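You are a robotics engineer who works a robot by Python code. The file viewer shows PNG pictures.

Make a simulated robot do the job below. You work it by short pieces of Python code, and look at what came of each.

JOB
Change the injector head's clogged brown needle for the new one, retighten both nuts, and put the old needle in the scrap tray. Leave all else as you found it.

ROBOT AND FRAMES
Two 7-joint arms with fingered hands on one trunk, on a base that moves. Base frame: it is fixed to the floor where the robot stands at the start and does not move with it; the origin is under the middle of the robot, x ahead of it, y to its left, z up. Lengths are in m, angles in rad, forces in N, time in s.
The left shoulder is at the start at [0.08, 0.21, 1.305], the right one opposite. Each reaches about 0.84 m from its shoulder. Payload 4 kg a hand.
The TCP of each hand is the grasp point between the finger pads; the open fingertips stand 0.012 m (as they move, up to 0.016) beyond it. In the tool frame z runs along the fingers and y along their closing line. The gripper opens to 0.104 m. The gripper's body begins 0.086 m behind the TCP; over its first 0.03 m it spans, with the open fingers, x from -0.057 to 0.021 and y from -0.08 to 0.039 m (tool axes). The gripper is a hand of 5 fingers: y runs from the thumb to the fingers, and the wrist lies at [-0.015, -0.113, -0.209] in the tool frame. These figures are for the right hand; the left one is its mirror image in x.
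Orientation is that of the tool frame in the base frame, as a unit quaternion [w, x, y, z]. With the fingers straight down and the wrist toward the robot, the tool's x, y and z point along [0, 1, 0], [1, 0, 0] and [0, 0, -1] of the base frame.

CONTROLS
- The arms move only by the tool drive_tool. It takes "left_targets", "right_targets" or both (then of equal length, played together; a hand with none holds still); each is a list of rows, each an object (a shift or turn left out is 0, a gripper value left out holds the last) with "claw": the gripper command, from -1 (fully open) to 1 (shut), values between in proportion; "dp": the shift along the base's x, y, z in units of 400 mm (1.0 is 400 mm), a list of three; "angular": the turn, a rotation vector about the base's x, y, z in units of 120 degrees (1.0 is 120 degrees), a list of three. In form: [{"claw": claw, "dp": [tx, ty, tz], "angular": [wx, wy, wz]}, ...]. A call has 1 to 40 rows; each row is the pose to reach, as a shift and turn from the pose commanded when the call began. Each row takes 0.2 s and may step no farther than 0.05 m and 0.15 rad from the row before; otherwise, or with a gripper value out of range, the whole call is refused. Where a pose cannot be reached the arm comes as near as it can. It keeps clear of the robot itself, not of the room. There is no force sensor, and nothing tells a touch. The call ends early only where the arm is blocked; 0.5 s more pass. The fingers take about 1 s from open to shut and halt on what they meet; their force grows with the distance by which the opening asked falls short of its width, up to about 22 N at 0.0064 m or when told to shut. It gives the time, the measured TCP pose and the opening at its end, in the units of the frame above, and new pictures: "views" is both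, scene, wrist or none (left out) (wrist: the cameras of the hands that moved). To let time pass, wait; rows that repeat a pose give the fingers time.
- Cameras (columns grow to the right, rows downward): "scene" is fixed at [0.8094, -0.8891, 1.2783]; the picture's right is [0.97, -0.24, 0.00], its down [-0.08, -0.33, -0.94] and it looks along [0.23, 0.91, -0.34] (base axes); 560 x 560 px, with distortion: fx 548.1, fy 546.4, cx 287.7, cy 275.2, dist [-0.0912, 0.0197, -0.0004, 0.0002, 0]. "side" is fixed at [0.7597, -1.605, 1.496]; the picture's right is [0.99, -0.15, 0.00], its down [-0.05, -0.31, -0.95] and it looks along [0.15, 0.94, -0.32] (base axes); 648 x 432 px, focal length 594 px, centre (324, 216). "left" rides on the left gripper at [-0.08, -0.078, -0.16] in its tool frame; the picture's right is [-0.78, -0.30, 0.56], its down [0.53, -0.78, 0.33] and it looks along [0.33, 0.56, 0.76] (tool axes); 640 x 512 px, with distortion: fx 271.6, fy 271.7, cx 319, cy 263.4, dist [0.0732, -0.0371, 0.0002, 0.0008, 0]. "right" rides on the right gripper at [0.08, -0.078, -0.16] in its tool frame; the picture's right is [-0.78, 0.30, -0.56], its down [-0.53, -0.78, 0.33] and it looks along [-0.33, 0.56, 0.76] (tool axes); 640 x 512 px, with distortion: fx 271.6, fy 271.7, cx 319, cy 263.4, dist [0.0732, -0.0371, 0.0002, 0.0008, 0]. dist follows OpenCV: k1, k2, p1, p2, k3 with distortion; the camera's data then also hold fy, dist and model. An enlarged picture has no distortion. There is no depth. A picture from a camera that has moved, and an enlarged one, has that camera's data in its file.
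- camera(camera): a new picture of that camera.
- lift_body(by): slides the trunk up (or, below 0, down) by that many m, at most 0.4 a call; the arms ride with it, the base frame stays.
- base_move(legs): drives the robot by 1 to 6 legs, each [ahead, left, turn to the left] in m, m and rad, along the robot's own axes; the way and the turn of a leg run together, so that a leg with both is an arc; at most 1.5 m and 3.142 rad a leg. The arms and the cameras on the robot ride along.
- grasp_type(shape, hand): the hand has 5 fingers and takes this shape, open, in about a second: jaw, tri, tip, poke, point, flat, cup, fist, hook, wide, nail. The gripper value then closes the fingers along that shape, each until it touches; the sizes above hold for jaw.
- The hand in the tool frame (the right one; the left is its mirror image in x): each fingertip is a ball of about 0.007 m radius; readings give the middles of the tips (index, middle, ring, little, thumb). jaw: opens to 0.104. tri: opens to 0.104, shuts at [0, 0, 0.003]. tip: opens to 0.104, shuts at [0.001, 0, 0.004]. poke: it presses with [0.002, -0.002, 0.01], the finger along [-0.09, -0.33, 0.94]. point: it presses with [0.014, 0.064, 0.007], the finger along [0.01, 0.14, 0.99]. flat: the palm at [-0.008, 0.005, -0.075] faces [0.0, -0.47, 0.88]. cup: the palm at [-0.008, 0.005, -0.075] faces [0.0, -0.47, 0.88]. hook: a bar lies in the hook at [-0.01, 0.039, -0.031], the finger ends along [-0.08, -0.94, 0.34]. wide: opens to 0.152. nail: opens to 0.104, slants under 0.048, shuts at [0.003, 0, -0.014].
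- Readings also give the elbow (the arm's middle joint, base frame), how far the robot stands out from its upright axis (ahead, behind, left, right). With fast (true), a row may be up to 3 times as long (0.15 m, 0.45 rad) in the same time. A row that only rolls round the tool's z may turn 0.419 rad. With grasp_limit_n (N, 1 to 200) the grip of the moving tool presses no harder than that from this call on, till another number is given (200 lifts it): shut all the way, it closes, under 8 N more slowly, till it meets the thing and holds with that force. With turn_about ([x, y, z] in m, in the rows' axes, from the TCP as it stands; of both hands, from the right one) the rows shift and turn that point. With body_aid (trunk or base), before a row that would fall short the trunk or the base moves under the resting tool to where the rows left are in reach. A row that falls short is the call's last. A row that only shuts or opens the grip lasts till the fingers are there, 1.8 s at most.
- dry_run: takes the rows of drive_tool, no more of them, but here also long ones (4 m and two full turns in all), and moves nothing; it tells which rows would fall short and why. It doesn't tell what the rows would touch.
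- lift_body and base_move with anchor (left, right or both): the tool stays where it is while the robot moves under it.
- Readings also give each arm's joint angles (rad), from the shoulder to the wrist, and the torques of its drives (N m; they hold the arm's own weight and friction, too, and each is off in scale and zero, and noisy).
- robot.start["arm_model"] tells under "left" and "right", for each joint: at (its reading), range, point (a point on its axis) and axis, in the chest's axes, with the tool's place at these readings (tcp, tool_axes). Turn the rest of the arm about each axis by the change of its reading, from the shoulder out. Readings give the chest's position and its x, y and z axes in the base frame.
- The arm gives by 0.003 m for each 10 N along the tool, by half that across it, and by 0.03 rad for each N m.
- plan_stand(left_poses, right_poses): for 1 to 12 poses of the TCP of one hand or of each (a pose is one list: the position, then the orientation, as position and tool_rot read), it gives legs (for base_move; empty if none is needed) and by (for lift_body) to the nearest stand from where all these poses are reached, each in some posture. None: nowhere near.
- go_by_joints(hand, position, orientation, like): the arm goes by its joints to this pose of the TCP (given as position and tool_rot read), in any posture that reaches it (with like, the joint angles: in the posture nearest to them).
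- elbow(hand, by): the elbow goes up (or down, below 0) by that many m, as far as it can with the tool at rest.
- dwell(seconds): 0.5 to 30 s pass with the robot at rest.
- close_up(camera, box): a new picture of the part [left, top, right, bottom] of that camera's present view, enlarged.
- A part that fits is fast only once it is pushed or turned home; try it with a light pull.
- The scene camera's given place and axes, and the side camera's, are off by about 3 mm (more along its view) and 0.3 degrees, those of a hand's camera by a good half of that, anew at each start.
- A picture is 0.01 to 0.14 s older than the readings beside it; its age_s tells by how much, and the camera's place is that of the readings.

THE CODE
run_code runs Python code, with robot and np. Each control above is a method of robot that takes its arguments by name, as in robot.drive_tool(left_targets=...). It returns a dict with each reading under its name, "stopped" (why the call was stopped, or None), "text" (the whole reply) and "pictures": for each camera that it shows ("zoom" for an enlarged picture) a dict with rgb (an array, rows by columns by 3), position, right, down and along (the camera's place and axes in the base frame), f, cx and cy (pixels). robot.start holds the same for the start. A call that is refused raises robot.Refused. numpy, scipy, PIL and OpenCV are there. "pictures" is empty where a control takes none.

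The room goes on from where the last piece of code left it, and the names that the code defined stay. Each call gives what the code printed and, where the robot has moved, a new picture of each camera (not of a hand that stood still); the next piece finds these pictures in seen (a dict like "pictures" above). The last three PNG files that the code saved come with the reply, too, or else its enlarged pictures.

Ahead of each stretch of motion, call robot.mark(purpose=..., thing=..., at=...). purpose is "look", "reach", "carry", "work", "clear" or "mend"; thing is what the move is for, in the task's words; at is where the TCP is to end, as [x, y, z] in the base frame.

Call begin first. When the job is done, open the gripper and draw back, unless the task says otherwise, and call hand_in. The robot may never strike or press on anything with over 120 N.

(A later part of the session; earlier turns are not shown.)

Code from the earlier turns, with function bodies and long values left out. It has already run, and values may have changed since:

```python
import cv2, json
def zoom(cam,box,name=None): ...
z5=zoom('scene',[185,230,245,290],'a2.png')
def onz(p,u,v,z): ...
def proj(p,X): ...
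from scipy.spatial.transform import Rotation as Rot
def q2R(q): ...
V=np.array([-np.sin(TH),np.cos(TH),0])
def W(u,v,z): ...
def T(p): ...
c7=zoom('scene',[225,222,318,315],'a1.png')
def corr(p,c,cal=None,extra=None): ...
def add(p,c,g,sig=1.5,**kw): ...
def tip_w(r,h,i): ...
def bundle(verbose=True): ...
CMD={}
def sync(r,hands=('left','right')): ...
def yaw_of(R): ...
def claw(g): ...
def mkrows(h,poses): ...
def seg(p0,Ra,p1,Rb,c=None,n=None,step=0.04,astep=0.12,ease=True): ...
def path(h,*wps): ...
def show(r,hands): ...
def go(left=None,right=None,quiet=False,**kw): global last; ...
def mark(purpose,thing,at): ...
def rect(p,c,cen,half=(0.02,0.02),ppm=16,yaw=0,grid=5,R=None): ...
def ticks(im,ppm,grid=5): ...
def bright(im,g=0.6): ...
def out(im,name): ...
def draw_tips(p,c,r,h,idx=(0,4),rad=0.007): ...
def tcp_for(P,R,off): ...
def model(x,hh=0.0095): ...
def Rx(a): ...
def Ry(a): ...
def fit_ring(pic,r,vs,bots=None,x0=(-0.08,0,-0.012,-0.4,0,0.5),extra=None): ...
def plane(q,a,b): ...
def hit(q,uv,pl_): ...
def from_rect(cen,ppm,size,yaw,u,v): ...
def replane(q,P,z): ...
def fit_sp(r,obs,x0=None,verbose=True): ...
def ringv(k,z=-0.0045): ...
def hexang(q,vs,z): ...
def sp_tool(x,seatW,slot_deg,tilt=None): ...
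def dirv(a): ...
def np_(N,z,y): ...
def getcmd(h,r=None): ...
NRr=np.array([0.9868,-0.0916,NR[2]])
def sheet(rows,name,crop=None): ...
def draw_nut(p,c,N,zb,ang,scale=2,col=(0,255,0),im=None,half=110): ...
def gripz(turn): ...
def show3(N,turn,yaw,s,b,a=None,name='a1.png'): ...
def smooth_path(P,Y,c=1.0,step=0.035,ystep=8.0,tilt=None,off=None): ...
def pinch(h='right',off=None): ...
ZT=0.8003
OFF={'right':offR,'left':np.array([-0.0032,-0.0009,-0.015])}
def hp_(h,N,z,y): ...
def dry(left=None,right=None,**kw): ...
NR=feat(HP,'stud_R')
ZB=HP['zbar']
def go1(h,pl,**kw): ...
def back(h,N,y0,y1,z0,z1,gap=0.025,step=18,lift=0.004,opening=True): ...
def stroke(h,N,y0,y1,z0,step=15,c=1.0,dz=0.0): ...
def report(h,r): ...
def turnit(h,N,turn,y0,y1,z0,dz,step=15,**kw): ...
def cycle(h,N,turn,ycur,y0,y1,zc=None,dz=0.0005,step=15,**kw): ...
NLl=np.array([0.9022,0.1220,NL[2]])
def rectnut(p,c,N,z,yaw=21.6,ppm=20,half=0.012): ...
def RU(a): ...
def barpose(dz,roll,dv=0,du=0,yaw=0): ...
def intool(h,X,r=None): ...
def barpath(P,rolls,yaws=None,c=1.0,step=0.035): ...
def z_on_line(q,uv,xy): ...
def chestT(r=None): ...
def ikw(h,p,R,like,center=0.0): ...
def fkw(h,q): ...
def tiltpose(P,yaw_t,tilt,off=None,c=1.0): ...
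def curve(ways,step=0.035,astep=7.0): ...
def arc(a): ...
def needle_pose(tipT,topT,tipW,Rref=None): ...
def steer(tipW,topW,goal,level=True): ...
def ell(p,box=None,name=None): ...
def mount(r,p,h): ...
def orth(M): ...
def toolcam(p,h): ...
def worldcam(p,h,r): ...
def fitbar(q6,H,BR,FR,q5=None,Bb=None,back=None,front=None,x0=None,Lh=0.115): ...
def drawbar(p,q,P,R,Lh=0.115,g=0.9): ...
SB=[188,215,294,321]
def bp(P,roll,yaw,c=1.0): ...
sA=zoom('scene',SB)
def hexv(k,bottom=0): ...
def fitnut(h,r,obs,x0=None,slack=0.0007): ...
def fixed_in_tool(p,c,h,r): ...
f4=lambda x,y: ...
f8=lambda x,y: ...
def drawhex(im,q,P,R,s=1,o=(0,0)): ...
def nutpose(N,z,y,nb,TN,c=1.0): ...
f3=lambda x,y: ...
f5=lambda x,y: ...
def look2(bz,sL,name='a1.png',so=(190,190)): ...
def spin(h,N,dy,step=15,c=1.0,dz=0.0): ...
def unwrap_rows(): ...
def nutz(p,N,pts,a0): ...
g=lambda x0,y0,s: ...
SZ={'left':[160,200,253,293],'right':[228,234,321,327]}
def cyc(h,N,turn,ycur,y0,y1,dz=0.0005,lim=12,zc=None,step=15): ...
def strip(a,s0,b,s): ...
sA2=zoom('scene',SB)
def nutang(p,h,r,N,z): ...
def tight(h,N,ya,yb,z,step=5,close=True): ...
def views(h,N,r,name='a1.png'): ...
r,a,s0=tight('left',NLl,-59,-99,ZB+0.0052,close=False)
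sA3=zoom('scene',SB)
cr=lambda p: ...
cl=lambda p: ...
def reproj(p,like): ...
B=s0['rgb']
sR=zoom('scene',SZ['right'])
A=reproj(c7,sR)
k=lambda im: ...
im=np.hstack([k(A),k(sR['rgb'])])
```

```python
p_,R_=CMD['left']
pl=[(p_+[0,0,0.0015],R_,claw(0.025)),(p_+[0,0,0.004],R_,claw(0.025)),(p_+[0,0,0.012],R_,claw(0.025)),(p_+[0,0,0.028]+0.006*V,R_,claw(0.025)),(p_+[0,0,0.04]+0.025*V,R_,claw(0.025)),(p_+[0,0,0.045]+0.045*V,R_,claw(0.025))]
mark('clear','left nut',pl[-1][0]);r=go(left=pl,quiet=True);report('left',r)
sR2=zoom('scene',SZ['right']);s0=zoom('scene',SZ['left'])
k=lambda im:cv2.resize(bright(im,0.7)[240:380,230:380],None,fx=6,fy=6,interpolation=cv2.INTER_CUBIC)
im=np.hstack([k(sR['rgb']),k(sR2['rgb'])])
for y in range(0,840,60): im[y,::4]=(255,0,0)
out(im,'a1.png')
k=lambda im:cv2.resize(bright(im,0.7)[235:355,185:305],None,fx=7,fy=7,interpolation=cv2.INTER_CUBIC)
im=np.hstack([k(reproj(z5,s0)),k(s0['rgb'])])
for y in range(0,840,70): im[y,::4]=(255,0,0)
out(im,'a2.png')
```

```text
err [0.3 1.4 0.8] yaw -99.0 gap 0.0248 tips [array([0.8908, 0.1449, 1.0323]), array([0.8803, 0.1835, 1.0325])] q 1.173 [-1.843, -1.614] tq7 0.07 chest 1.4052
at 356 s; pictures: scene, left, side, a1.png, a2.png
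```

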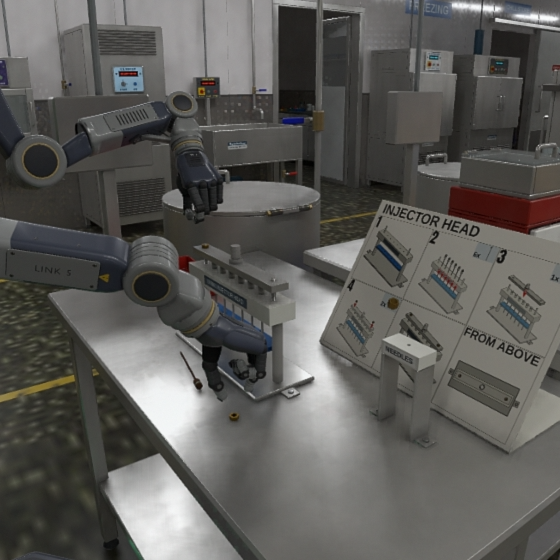

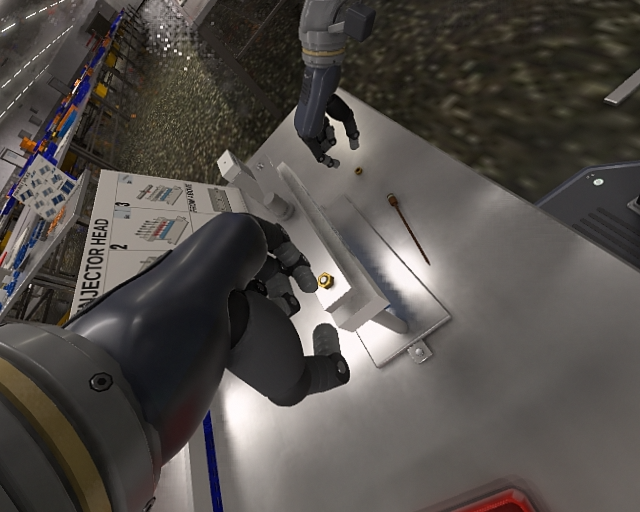

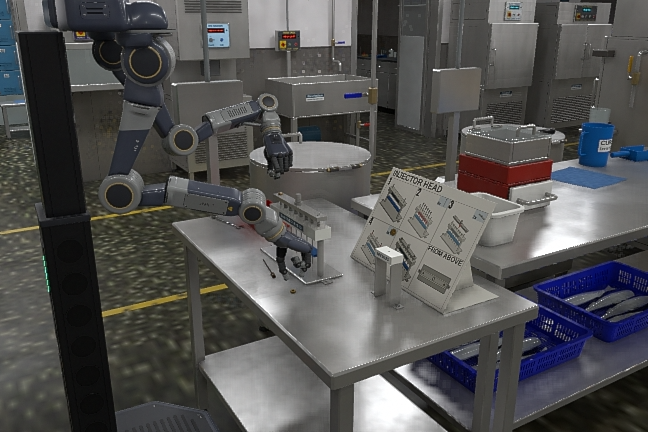

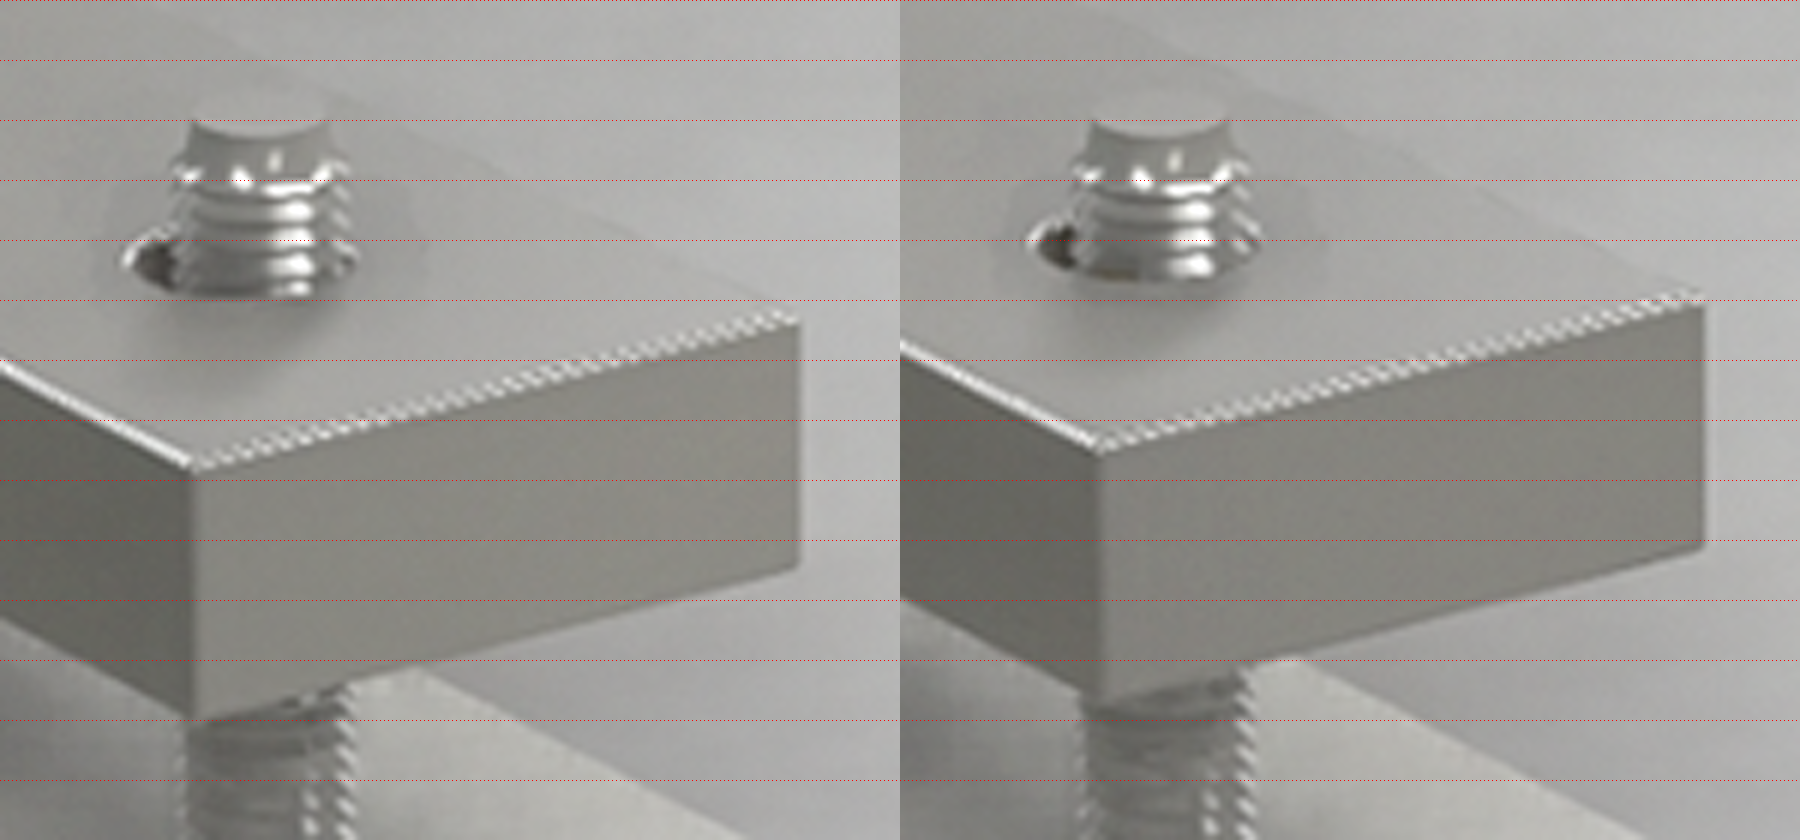

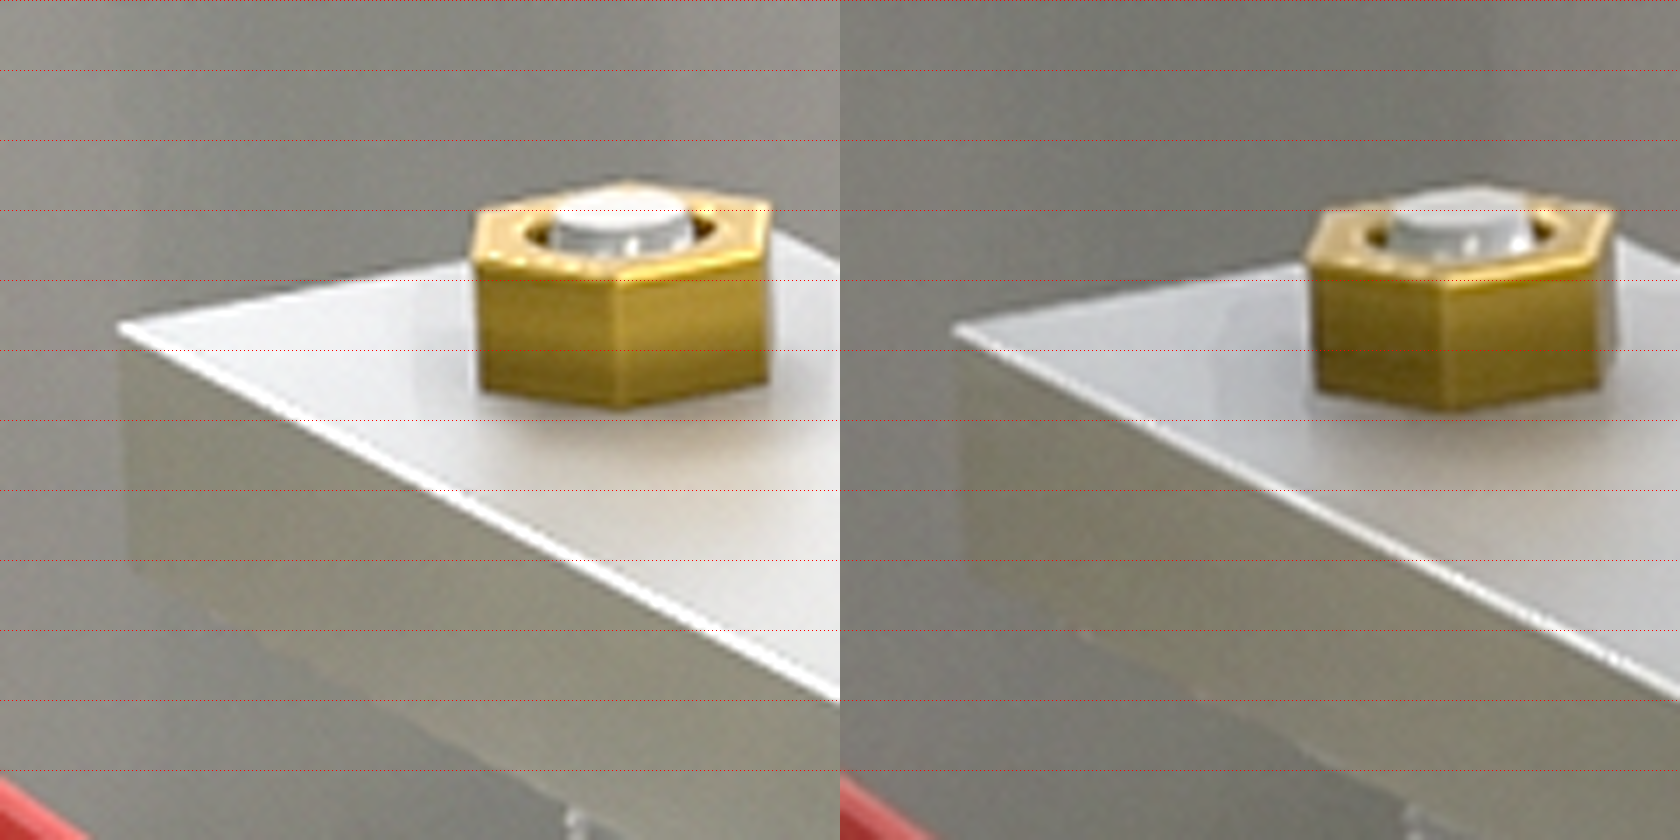

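```python
mark('reach','right nut',CMD['right'][0])
r=robot.grasp_type(shape='nail',hand='right');last=r
nutR=np.array([0.9062,-0.1834,ZT])
pc=robot.camera(camera='right')['pictures']['right']
u=proj(worldcam(pc,'right',r),nutR+[0,0,0.0065]);print(u)
n1=zoom('right',[int(u[0])-53,int(u[1])-43,int(u[0])+54,int(u[1])+43]);rh=r
sN=zoom('scene',[188,370,281,463])
out(np.hstack([cv2.resize(rectnut(worldcam(n1,'right',r),None,nutR,ZT+0.0065,yaw=27.1),(640,640)),cv2.resize(rectnut(sN,'scene',nutR,ZT+0.0065,yaw=27.1),(640,640))]),'a1.png')
print(getcmd('right'),CMD['right'][0],r['right_position'])
```

```text
[280.4298 326.1757]
(array([ 0.9077, -0.1839,  0.8539]), array([[-0.3223,  0.9466,  0.0016],
       [ 0.9466,  0.3223, -0.0012],
       [-0.0016,  0.0012, -1.    ]]), array([ 0.1964,  0.0762, -0.5494]), np.float64(0.0007110427790903429)) [ 0.9075 -0.1839  0.8535] [0.9079, -0.1843, 0.8536]
at 356 s; pictures: scene, right, side, a1.png
```

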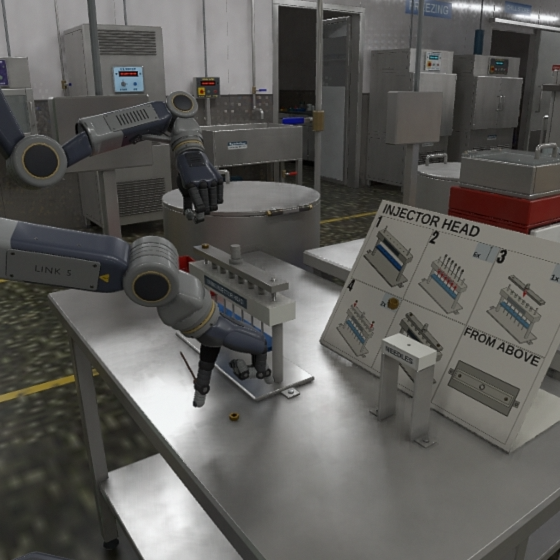

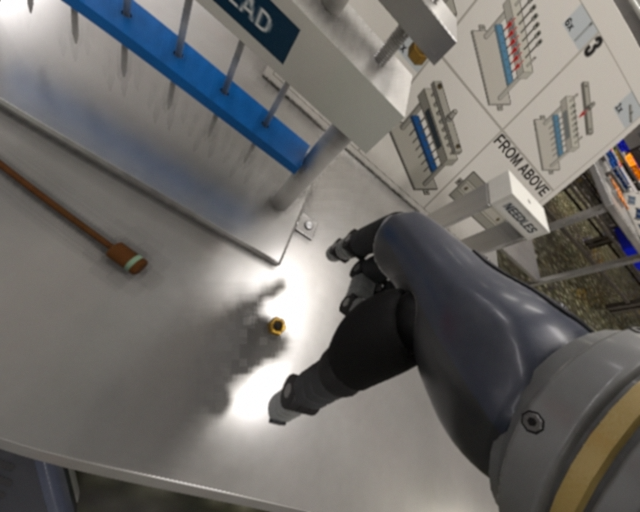

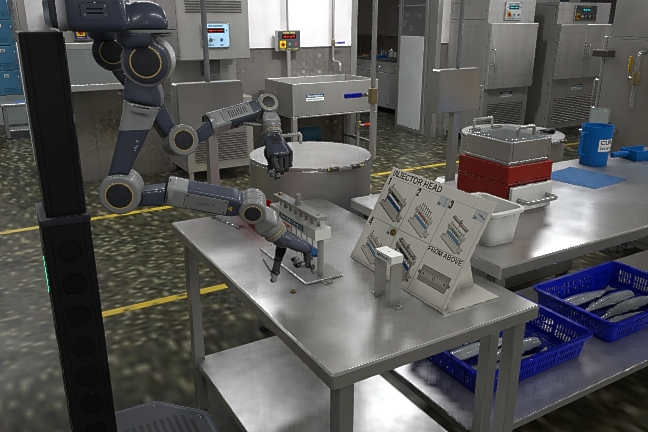

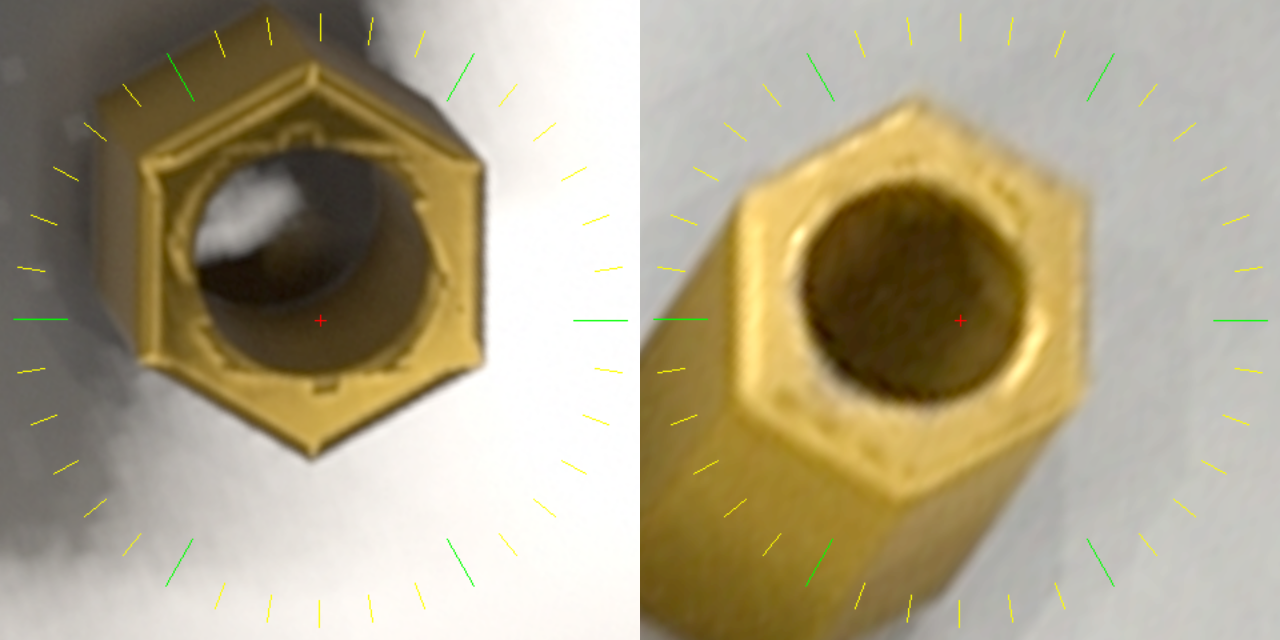

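```python
nutR=np.array([0.9046,-0.1818,ZT]);OFF['right']=np.array([0.003,-0.0009,-0.015])
zs=[0.863,0.854,0.842,0.829,0.818,0.811,0.807,0.8045];ys=[0,3,5,5.5,5.5,5.5,5.5,5.5]
pl=[(*hp_('right',nutR,z,y),claw(g_)) for z,y,g_ in zip(zs,ys,[0.07,0.045,0.028,0.026,0.026,0.026,0.026,0.026])]
mark('reach','right nut',pl[-1][0])
r=go(right=pl,quiet=True);report('right',r);print(r['right_fingertips'])
b=zoom('right',[266,268,372,353]);sN=zoom('scene',[188,370,281,463])
out(np.hstack([cv2.resize(draw_tips(b,'right',r,'right'),(640,512)),cv2.resize(bright(sN['rgb'],0.8)[150:380,150:410],(579,512),interpolation=cv2.INTER_CUBIC)]),'a1.png')
print('mid tips',(tip_w(r,'right',0)+tip_w(r,'right',4))/2,'nut in tool',intool('right',nutR+[0,0,0.0065]))
```

```text
err [-0.4 -0.1  2.9] yaw 5.3 gap 0.0242 tips [array([ 0.9187, -0.1743,  0.8086]), array([ 0.8878, -0.1913,  0.808 ])] q 1.265 [-0.576, -0.904] tq7 0.02 chest 1.4048
[[0.0032, 0.0155, -0.0157], [-0.0077, -0.0044, -0.0506], [-0.0246, -0.0068, -0.0588], [-0.0363, -0.0079, -0.0644], [0.002, -0.0197, -0.0163]]
mid tips [ 0.9033 -0.1828  0.8083] nut in tool [ 0.0029 -0.0005 -0.0144]
at 358 s; pictures: scene, right, side, a1.png
```

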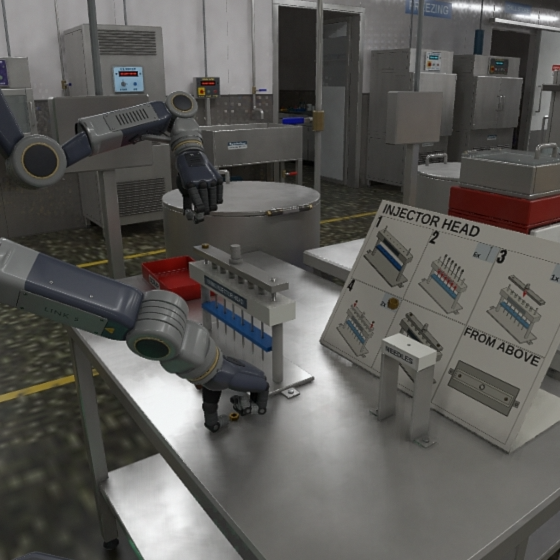

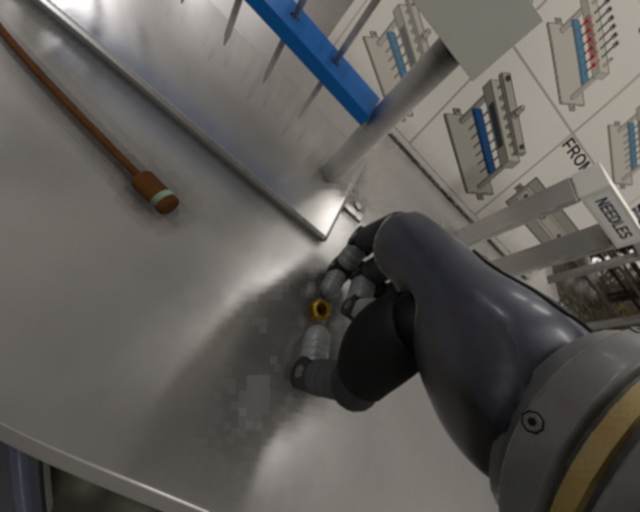

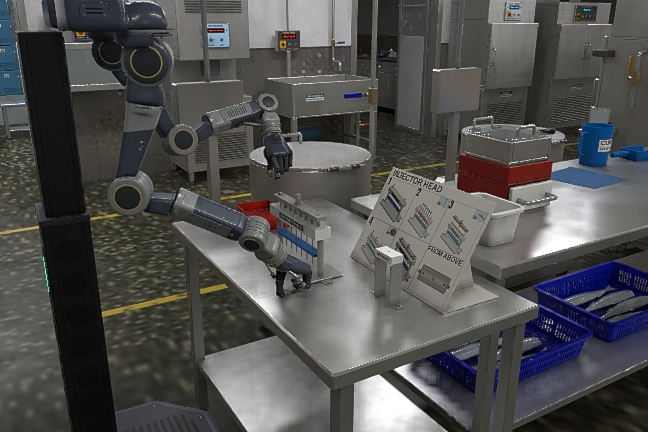

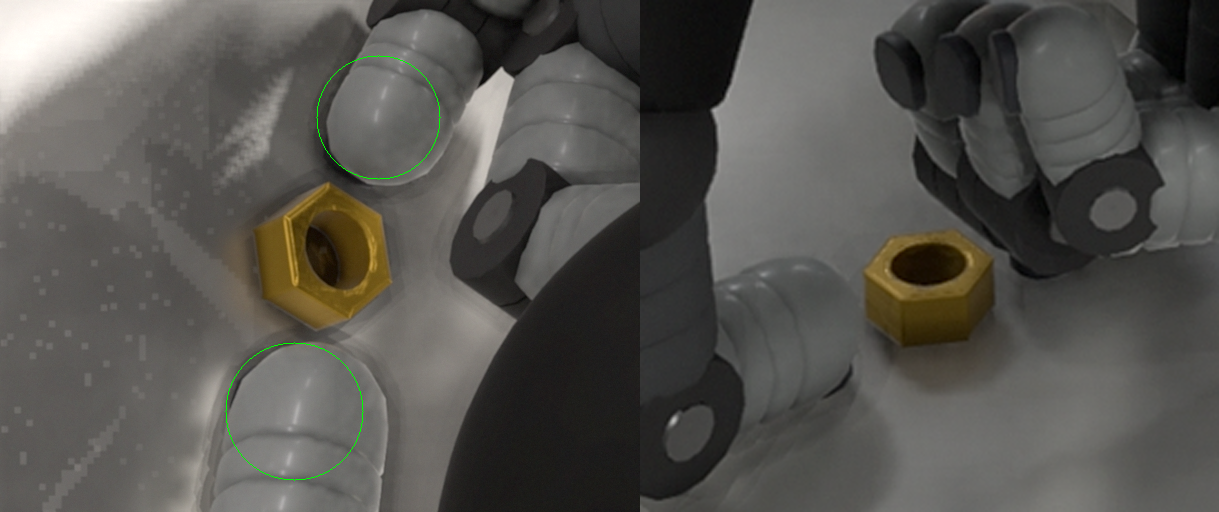

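```python
mark('reach','right nut',CMD['right'][0])
r=go(right=[(CMD['right'][0],CMD['right'][1],1.0)],quiet=True,grasp_limit_n=5);report('right',r);print(r['right_fingertips'])
pl=[(*hp_('right',nutR,z,5.5),1.0) for z in(0.810,0.818,0.826,0.834)]
mark('carry','right nut',pl[-1][0])
r=go(right=pl,quiet=True);report('right',r);print(r['right_fingertips']);rh=r
bz=zoom('right',[266,268,372,353]);sN=zoom('scene',[188,350,281,443])
out(cv2.resize(bright(bz['rgb'],0.8)[150:370,220:440],None,fx=4,fy=4,interpolation=cv2.INTER_CUBIC),'a1.png')
u=proj(corr(sN,'scene'),pinch('right',OFF['right']));so=(int(u[0])-50,int(u[1])-40);print(so)
out(cv2.resize(bright(sN['rgb'],0.7)[so[1]:so[1]+100,so[0]:so[0]+100],None,fx=8,fy=8,interpolation=cv2.INTER_CUBIC),'a2.png')
```

```text
err [2.7 0.2 3.1] yaw 5.5 gap 0.011 tips [array([ 0.9171, -0.1766,  0.8071]), array([ 0.8952, -0.189 ,  0.8071])] q 1.267 [-0.581, -0.916] tq7 -0.19 chest 1.4047
[[0.0029, 0.0101, -0.0141], [-0.0082, -0.0031, -0.0477], [-0.025, -0.0075, -0.0563], [-0.0357, -0.0079, -0.0623], [0.0019, -0.015, -0.0151]]
err [-0.9 -0.6 -0.6] yaw 5.6 gap 0.0078 tips [array([ 0.9137, -0.1776,  0.8325]), array([ 0.893 , -0.1888,  0.8329])] q 1.389 [-0.656, -0.84] tq7 -0.09 chest 1.4054
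[[0.0027, 0.0101, -0.0138], [-0.0092, -0.0041, -0.0564], [-0.025, -0.0065, -0.0632], [-0.0359, -0.0066, -0.0678], [0.0022, -0.0134, -0.0149]]
(225, 252)
at 361 s; pictures: scene, right, side, a1.png, a2.png
```

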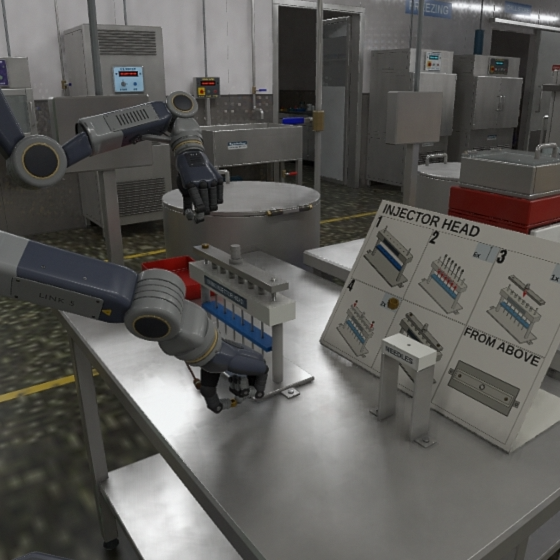

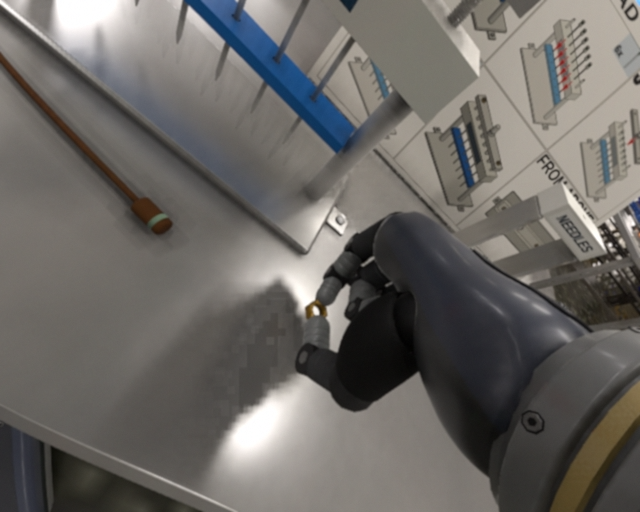

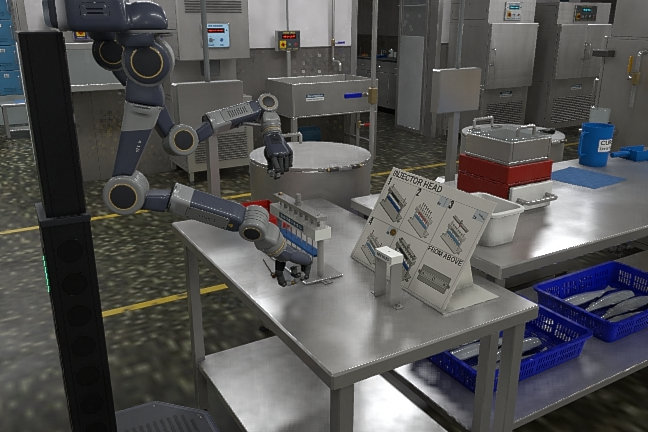

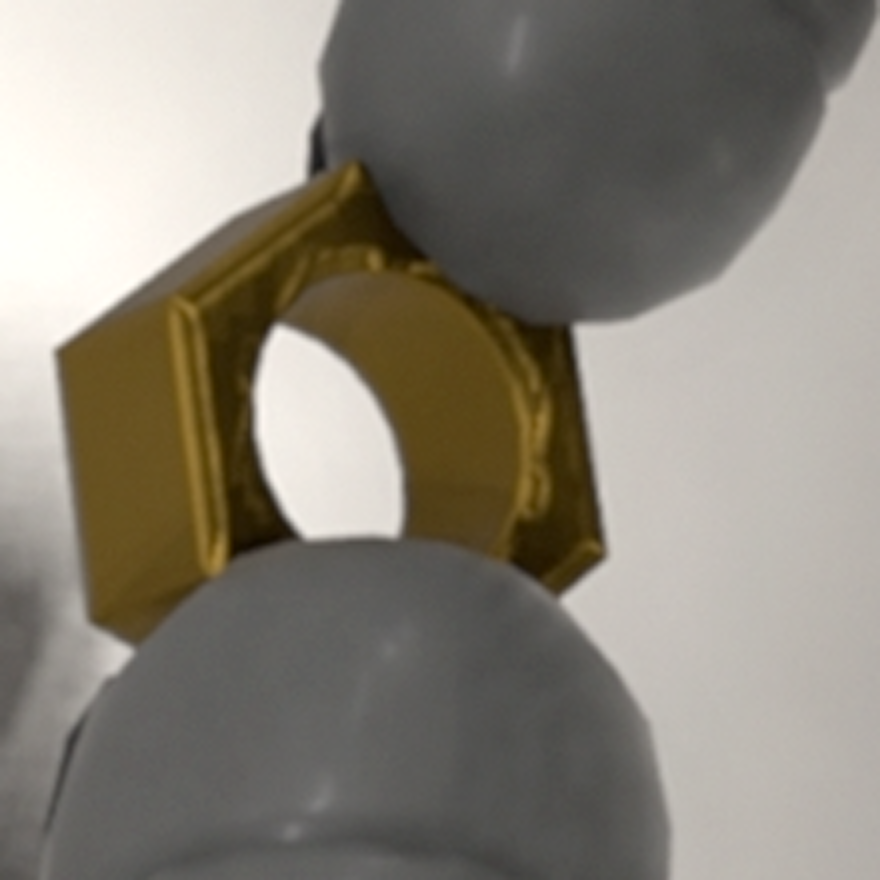

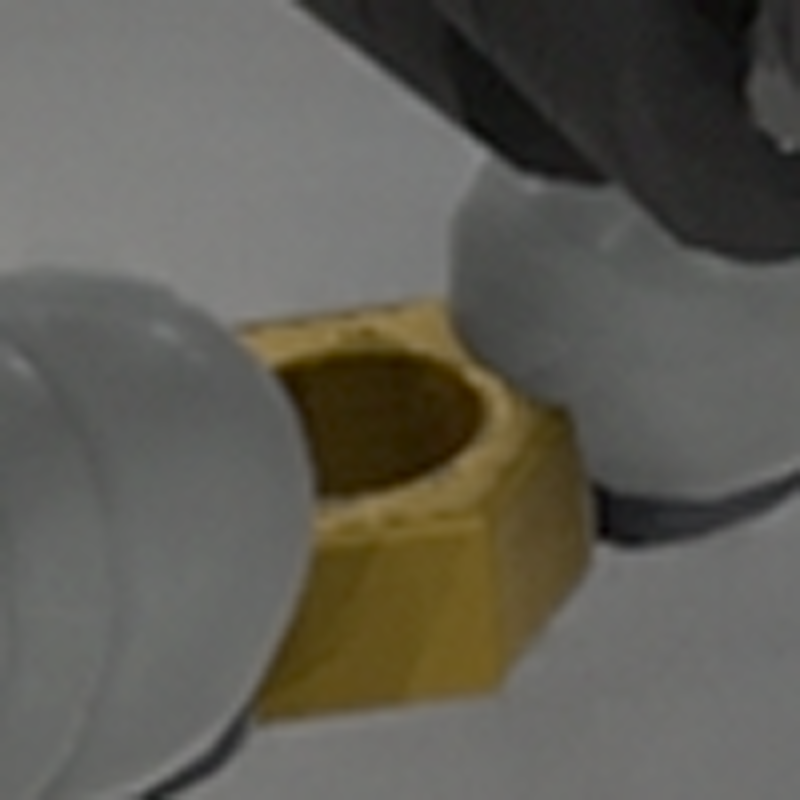

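```python
tb=toolcam(bz,'right');ts=fixed_in_tool(sN,'scene','right',rh)
f4=g(220,150,4);f8=g(so[0],so[1],8)
obs=[(tb,f4(178,297),0,0,0),(tb,f4(55,352),0,1,0),(tb,f4(358,160),60,0,0),(tb,f4(90,620),300,1,0),(tb,f4(607,555),180,0,0),
     (ts,f8(485,513),180,0,1),(ts,f8(502,692),180,1,1),(ts,f8(593,560),120,1,1)]
Pn,Rn,an,sl,res=fitnut('right',rh,obs);print(Pn,an,sl,res.round(1))
nb=Pn+Rn@[0,0,0.0065];print('axis in world',q2R(rh['right_tool_rot'])@Rn[:,2],'bottom centre in tool',nb)
ax_,ay_=-an[0],-an[1]
b0_=T(CMD['right'][0]+CMD['right'][1]@nb);tn=T(np.r_[NRr[:2],0])
Q=curve([(W(*b0_),5.5,0),(W(b0_[0],b0_[1],0.875),20,0.1),(W(b0_[0]+0.003,b0_[1]+0.002,0.96),55,0.4),(W(0.81,-0.485,1.015),100,0.8),(W(tn[0]-0.015,tn[1]-0.008,1.018),150,1),(W(tn[0],tn[1],1.002),173,1),(W(tn[0],tn[1],0.9932),178,1)],step=0.035,astep=7.8)
pl=[nutpose(q[:2],q[2],q[3],nb,Rx(-2+q[4]*(2+ax_))@Ry(ay_*q[4])) for q in Q]
print(len(pl),dry(right=pl))
for q in Q: print(T(q[:3]).round(3),q[3].round(0),end='; ')
```

```text
[ 0.0032 -0.0014 -0.0128] [ 0.1227 -0.3519 -0.3332] [ 0.0006 -0.0006 -0.0002] [-0.1  0.2 -0.3 -0.7 -0.  -0.4 -0.4  0.7  0.7  0.2  0.5  0.1 -0.6 -0.2
  0.3  0.1  0.8 -0.8 -0.3]
axis in world [ 0.0281  0.0074 -0.9996] bottom centre in tool [ 0.0032 -0.0015 -0.0063]
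23 every row is in reach
[ 0.775 -0.501  0.853] 13.0; [ 0.775 -0.501  0.877] 21.0; [ 0.775 -0.5    0.899] 28.0; [ 0.775 -0.5    0.919] 36.0; [ 0.776 -0.5    0.938] 44.0; [ 0.777 -0.499  0.953] 51.0; [ 0.779 -0.498  0.966] 59.0; [ 0.782 -0.497  0.979] 66.0; [ 0.787 -0.495  0.991] 74.0; [ 0.793 -0.492  1.002] 82.0; [ 0.8   -0.489  1.01 ] 89.0; [ 0.807 -0.486  1.014] 97.0; [ 0.814 -0.483  1.016] 105.0; [ 0.823 -0.479  1.016] 112.0; [ 0.833 -0.474  1.017] 120.0; [ 0.844 -0.468  1.017] 127.0; [ 0.854 -0.463  1.018] 135.0; [ 0.863 -0.459  1.018] 143.0; [ 0.87  -0.455  1.018] 150.0; [ 0.876 -0.451  1.015] 158.0; [ 0.882 -0.448  1.009] 166.0; [ 0.885 -0.447  1.002] 173.0; [ 0.885 -0.447  0.993] 178.0;
at 361 s; pictures: scene, side
```

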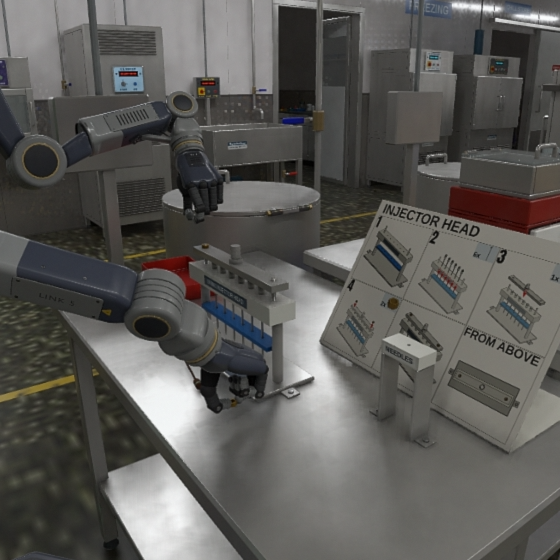

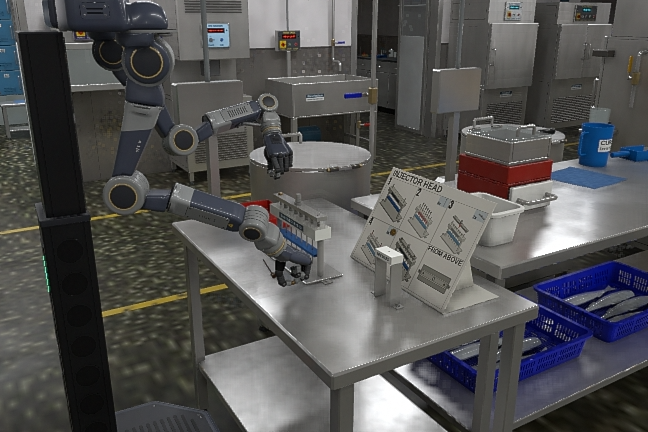

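```python
mark('carry','right nut',pl[-1][0])
r=go(right=pl,quiet=True);report('right',r);print(r['right_fingertips']);rh=r
bz=zoom('right',[266,268,372,353]);sN=zoom('scene',SZ['right'])
def look3(bz,sN,name='a1.png'):
    out(np.hstack([cv2.resize(bright(bz['rgb'],0.8)[130:400,170:440],None,fx=3,fy=3,interpolation=cv2.INTER_CUBIC)[:800],cv2.resize(bright(sN['rgb'],0.7)[180:340,195:355],None,fx=5,fy=5,interpolation=cv2.INTER_CUBIC)]),name)
look3(bz,sN)
print('nut bottom by reading',np.array(r['right_position'])+q2R(r['right_tool_rot'])@nb,NRr)
```

```text
err [ 0.3 -1.7 -0.5] yaw 178.1 gap 0.0072 tips [array([ 0.9761, -0.0966,  1.0003]), array([ 0.9974, -0.088 ,  1.0013])] q 0.496 [-1.984, -2.869] tq7 0.0 chest 1.4054
[[0.0027, 0.0101, -0.0138], [-0.0071, -0.0031, -0.0572], [-0.0254, -0.0049, -0.064], [-0.0369, -0.0052, -0.0683], [0.0018, -0.0128, -0.0149]]
nut bottom by reading [ 0.9872 -0.0933  0.9927] [ 0.9868 -0.0916  0.9897]
at 366 s; pictures: scene, right, side, a1.png
```

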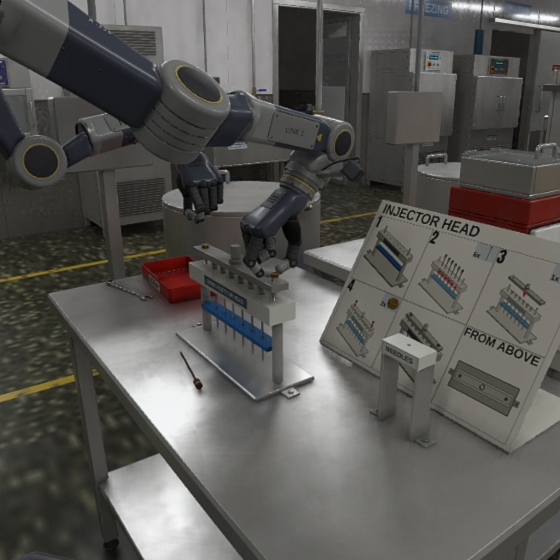

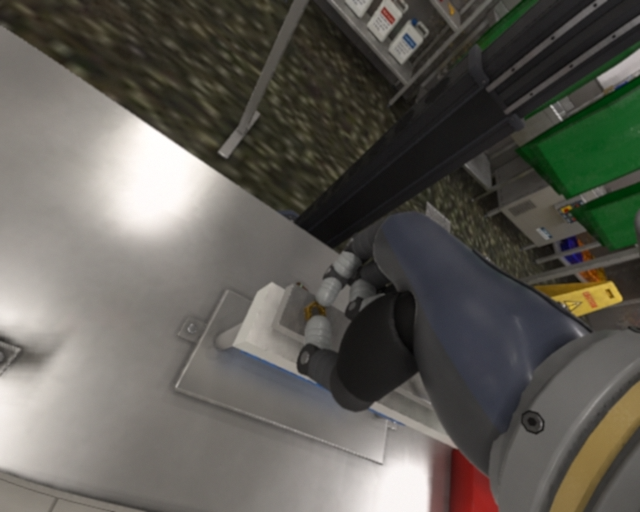

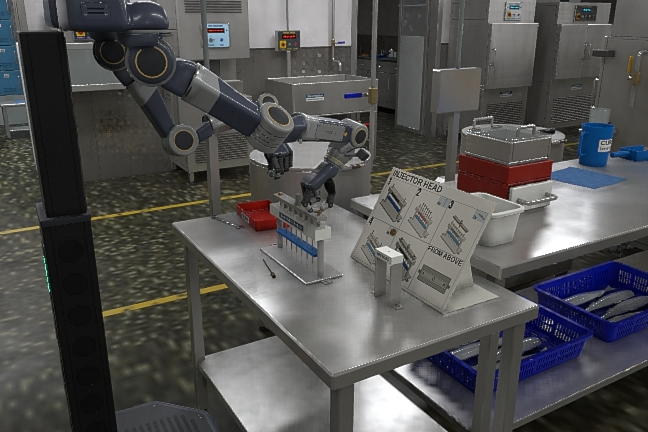

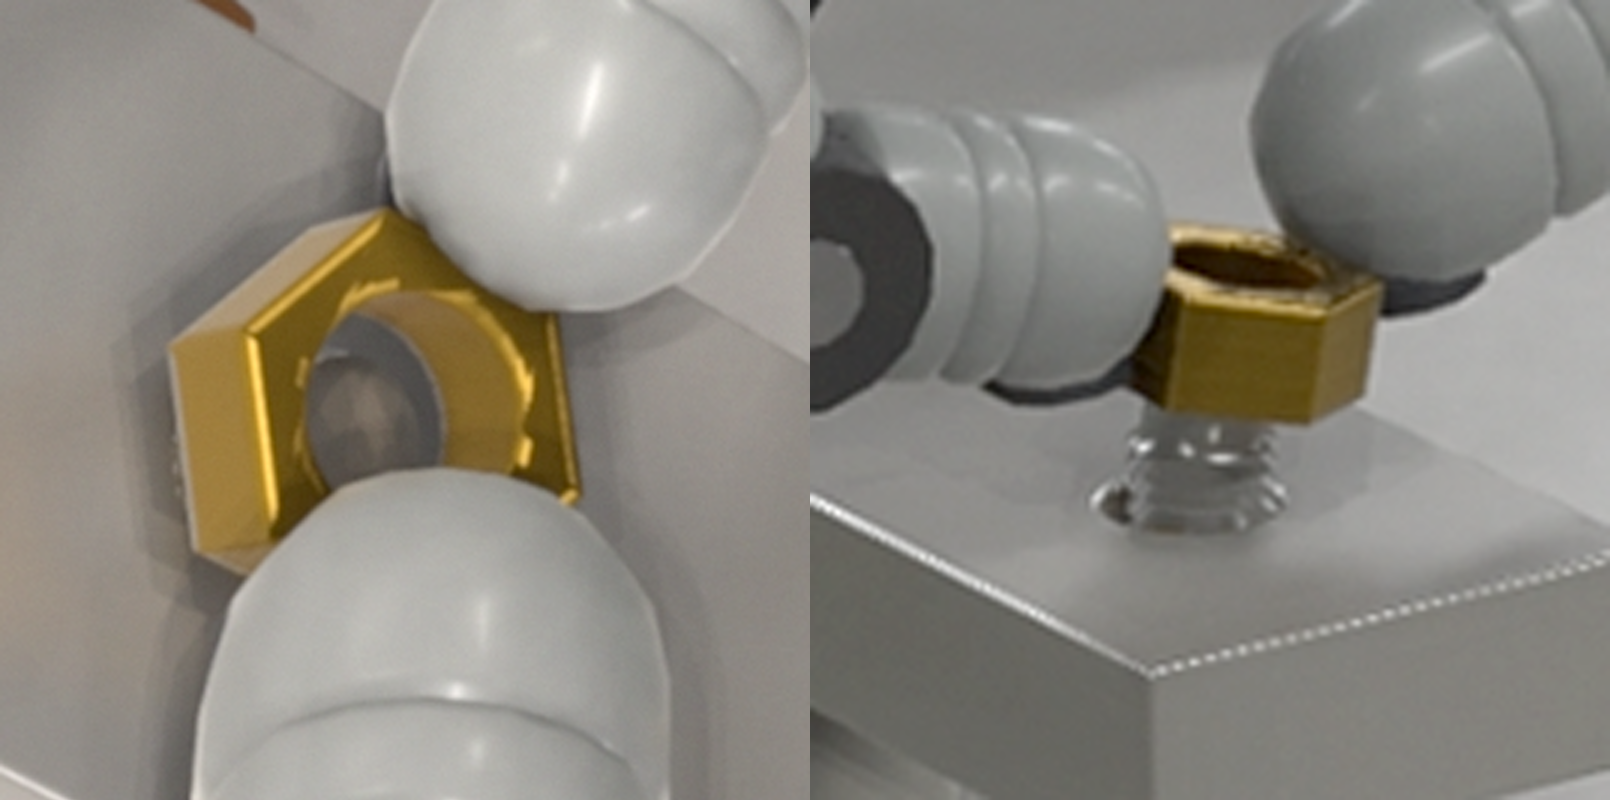

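```python
tb=toolcam(bz,'right');ts=fixed_in_tool(sN,'scene','right',rh)
f3=g(170,130,3);f5=g(195,180,5)
obs=[(tb,f3(245,332),0,0,0),(tb,f3(171,347),0,1,0),(tb,f3(388,208),60,0,0),(tb,f3(198,552),300,1,0),(tb,f3(580,495),180,0,0),
     (ts,f5(515,313),0,0,1),(ts,f5(502,425),0,1,1),(ts,f5(375,305),60,0,1),(ts,f5(360,413),60,1,1),(ts,f5(574,283),300,0,1),(ts,f5(557,392),300,1,1)]
Pn,Rn,an,sl,res=fitnut('right',rh,obs);print(Pn,an,sl,res.round(1))
Rt=q2R(rh['right_tool_rot']);Pt=np.array(rh['right_position'])
nb=Pn+Rn@[0,0,0.0065];print('nut bottom',Pt+Rt@nb,'axis',Rt@Rn[:,2],'by scene',Pt+Rt@(nb+sl))
wb=worldcam(bz,'right',rh)
im=np.ascontiguousarray(cv2.resize(bright(bz['rgb'],0.8)[130:400,170:440],None,fx=3,fy=3,interpolation=cv2.INTER_CUBIC))
for z,rad in((0.9881,0.004),(0.9896,0.0031)):
    for t in np.radians(np.arange(0,360,10)):
        u=(proj(wb,[NR[0]+rad*np.cos(t),NR[1]+rad*np.sin(t),z])-[170,130]+0.5)*3-0.5;cv2.circle(im,(int(u[0]),int(u[1])),2,(255,0,0) if rad==0.004 else (0,255,255),-1)
out(drawhex(im,tb,Pn,Rn,3,(170,130)),'a1.png')
print(onz(wb,*f3(364,428),0.9896),NR)
```

```text
[ 0.0027 -0.0019 -0.0104] [-7.4837 -2.739  -3.8869] [ 0.0006 -0.0011 -0.    ] [ 0.4 -1.4 -1.   1.  -0.1  0.6 -1.   0.2  1.6 -0.3  0.7 -0.8 -0.4  1.4
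 -0.1 -2.5 -0.4  1.2 -0.3 -1.2  0.   1.8  0.8 -1.6 -0.1]
nut bottom [ 0.9866 -0.0927  0.9904] axis [-0.1399 -0.0125 -0.9901] by scene [ 0.9878 -0.0929  0.9904]
[ 0.9851 -0.0917  0.9896] [ 0.9868 -0.0922  0.9896]
at 366 s; pictures: a1.png
```

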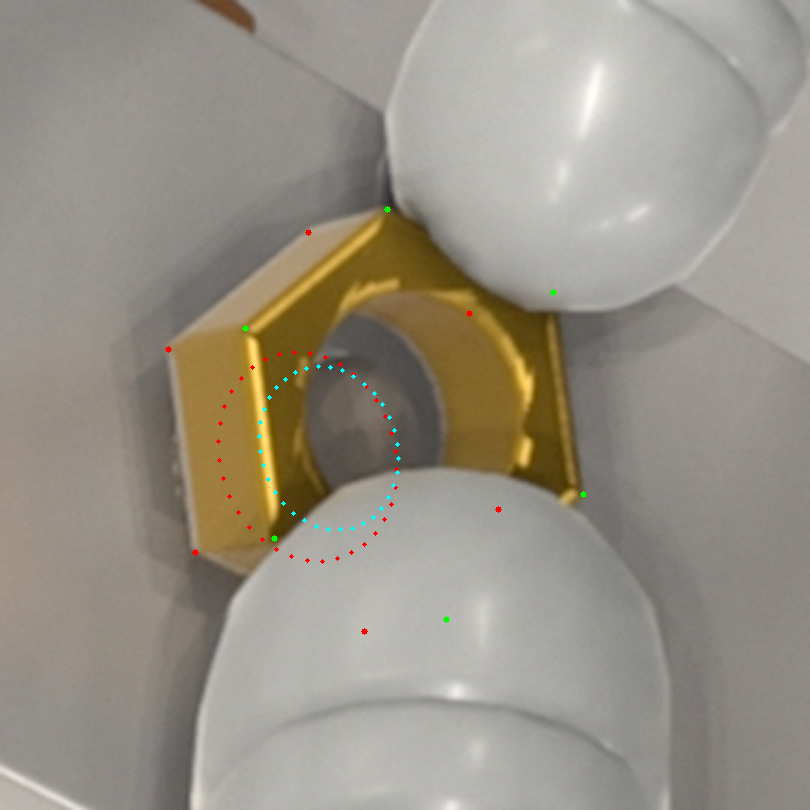

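```python
pc_,Rc_=CMD['right'];axn=Rt@Rn[:,2]
rv=np.cross(axn,[0,0,-1.0]);rv=rv/np.linalg.norm(rv)*np.arcsin(np.linalg.norm(rv))*0.9
piv=pc_+Rc_@nb;d=np.array([-0.0009,0.0009,0])
pl=[]
for t,dd,z in((0.35,0.5,0.0003),(0.75,1,0.0003),(1,1,0.0),(1,1,-0.0015),(1,1,-0.003),(1,1,-0.004)):
    R=Rot.from_rotvec(rv*t).as_matrix()@Rc_;pl.append((piv+d*dd+[0,0,z]-R@nb,R,1.0))
print(dry(right=pl))
mark('carry','right nut',pl[-1][0])
r=go(right=pl,quiet=True);report('right',r);print(r['right_fingertips']);rh=r
bz=zoom('right',[266,268,372,353]);sN=zoom('scene',SZ['right']);look3(bz,sN)
print('nut bottom by reading',np.array(r['right_position'])+q2R(r['right_tool_rot'])@nb,NRr)
```

```text
every row is in reach
err [-1.4  0.5  0.1] yaw 178.2 gap 0.0071 tips [array([ 0.9735, -0.0934,  0.9954]), array([ 0.9946, -0.0843,  0.9993])] q 0.75 [-1.93, -2.735] tq7 0.01 chest 1.4058
[[0.0028, 0.0089, -0.0137], [-0.0071, -0.0031, -0.0572], [-0.0254, -0.0049, -0.064], [-0.0369, -0.0052, -0.0683], [0.0014, -0.0143, -0.0149]]
nut bottom by reading [ 0.9839 -0.0897  0.9869] [ 0.9868 -0.0916  0.9897]
at 368 s; pictures: scene, right, side, a1.png
```

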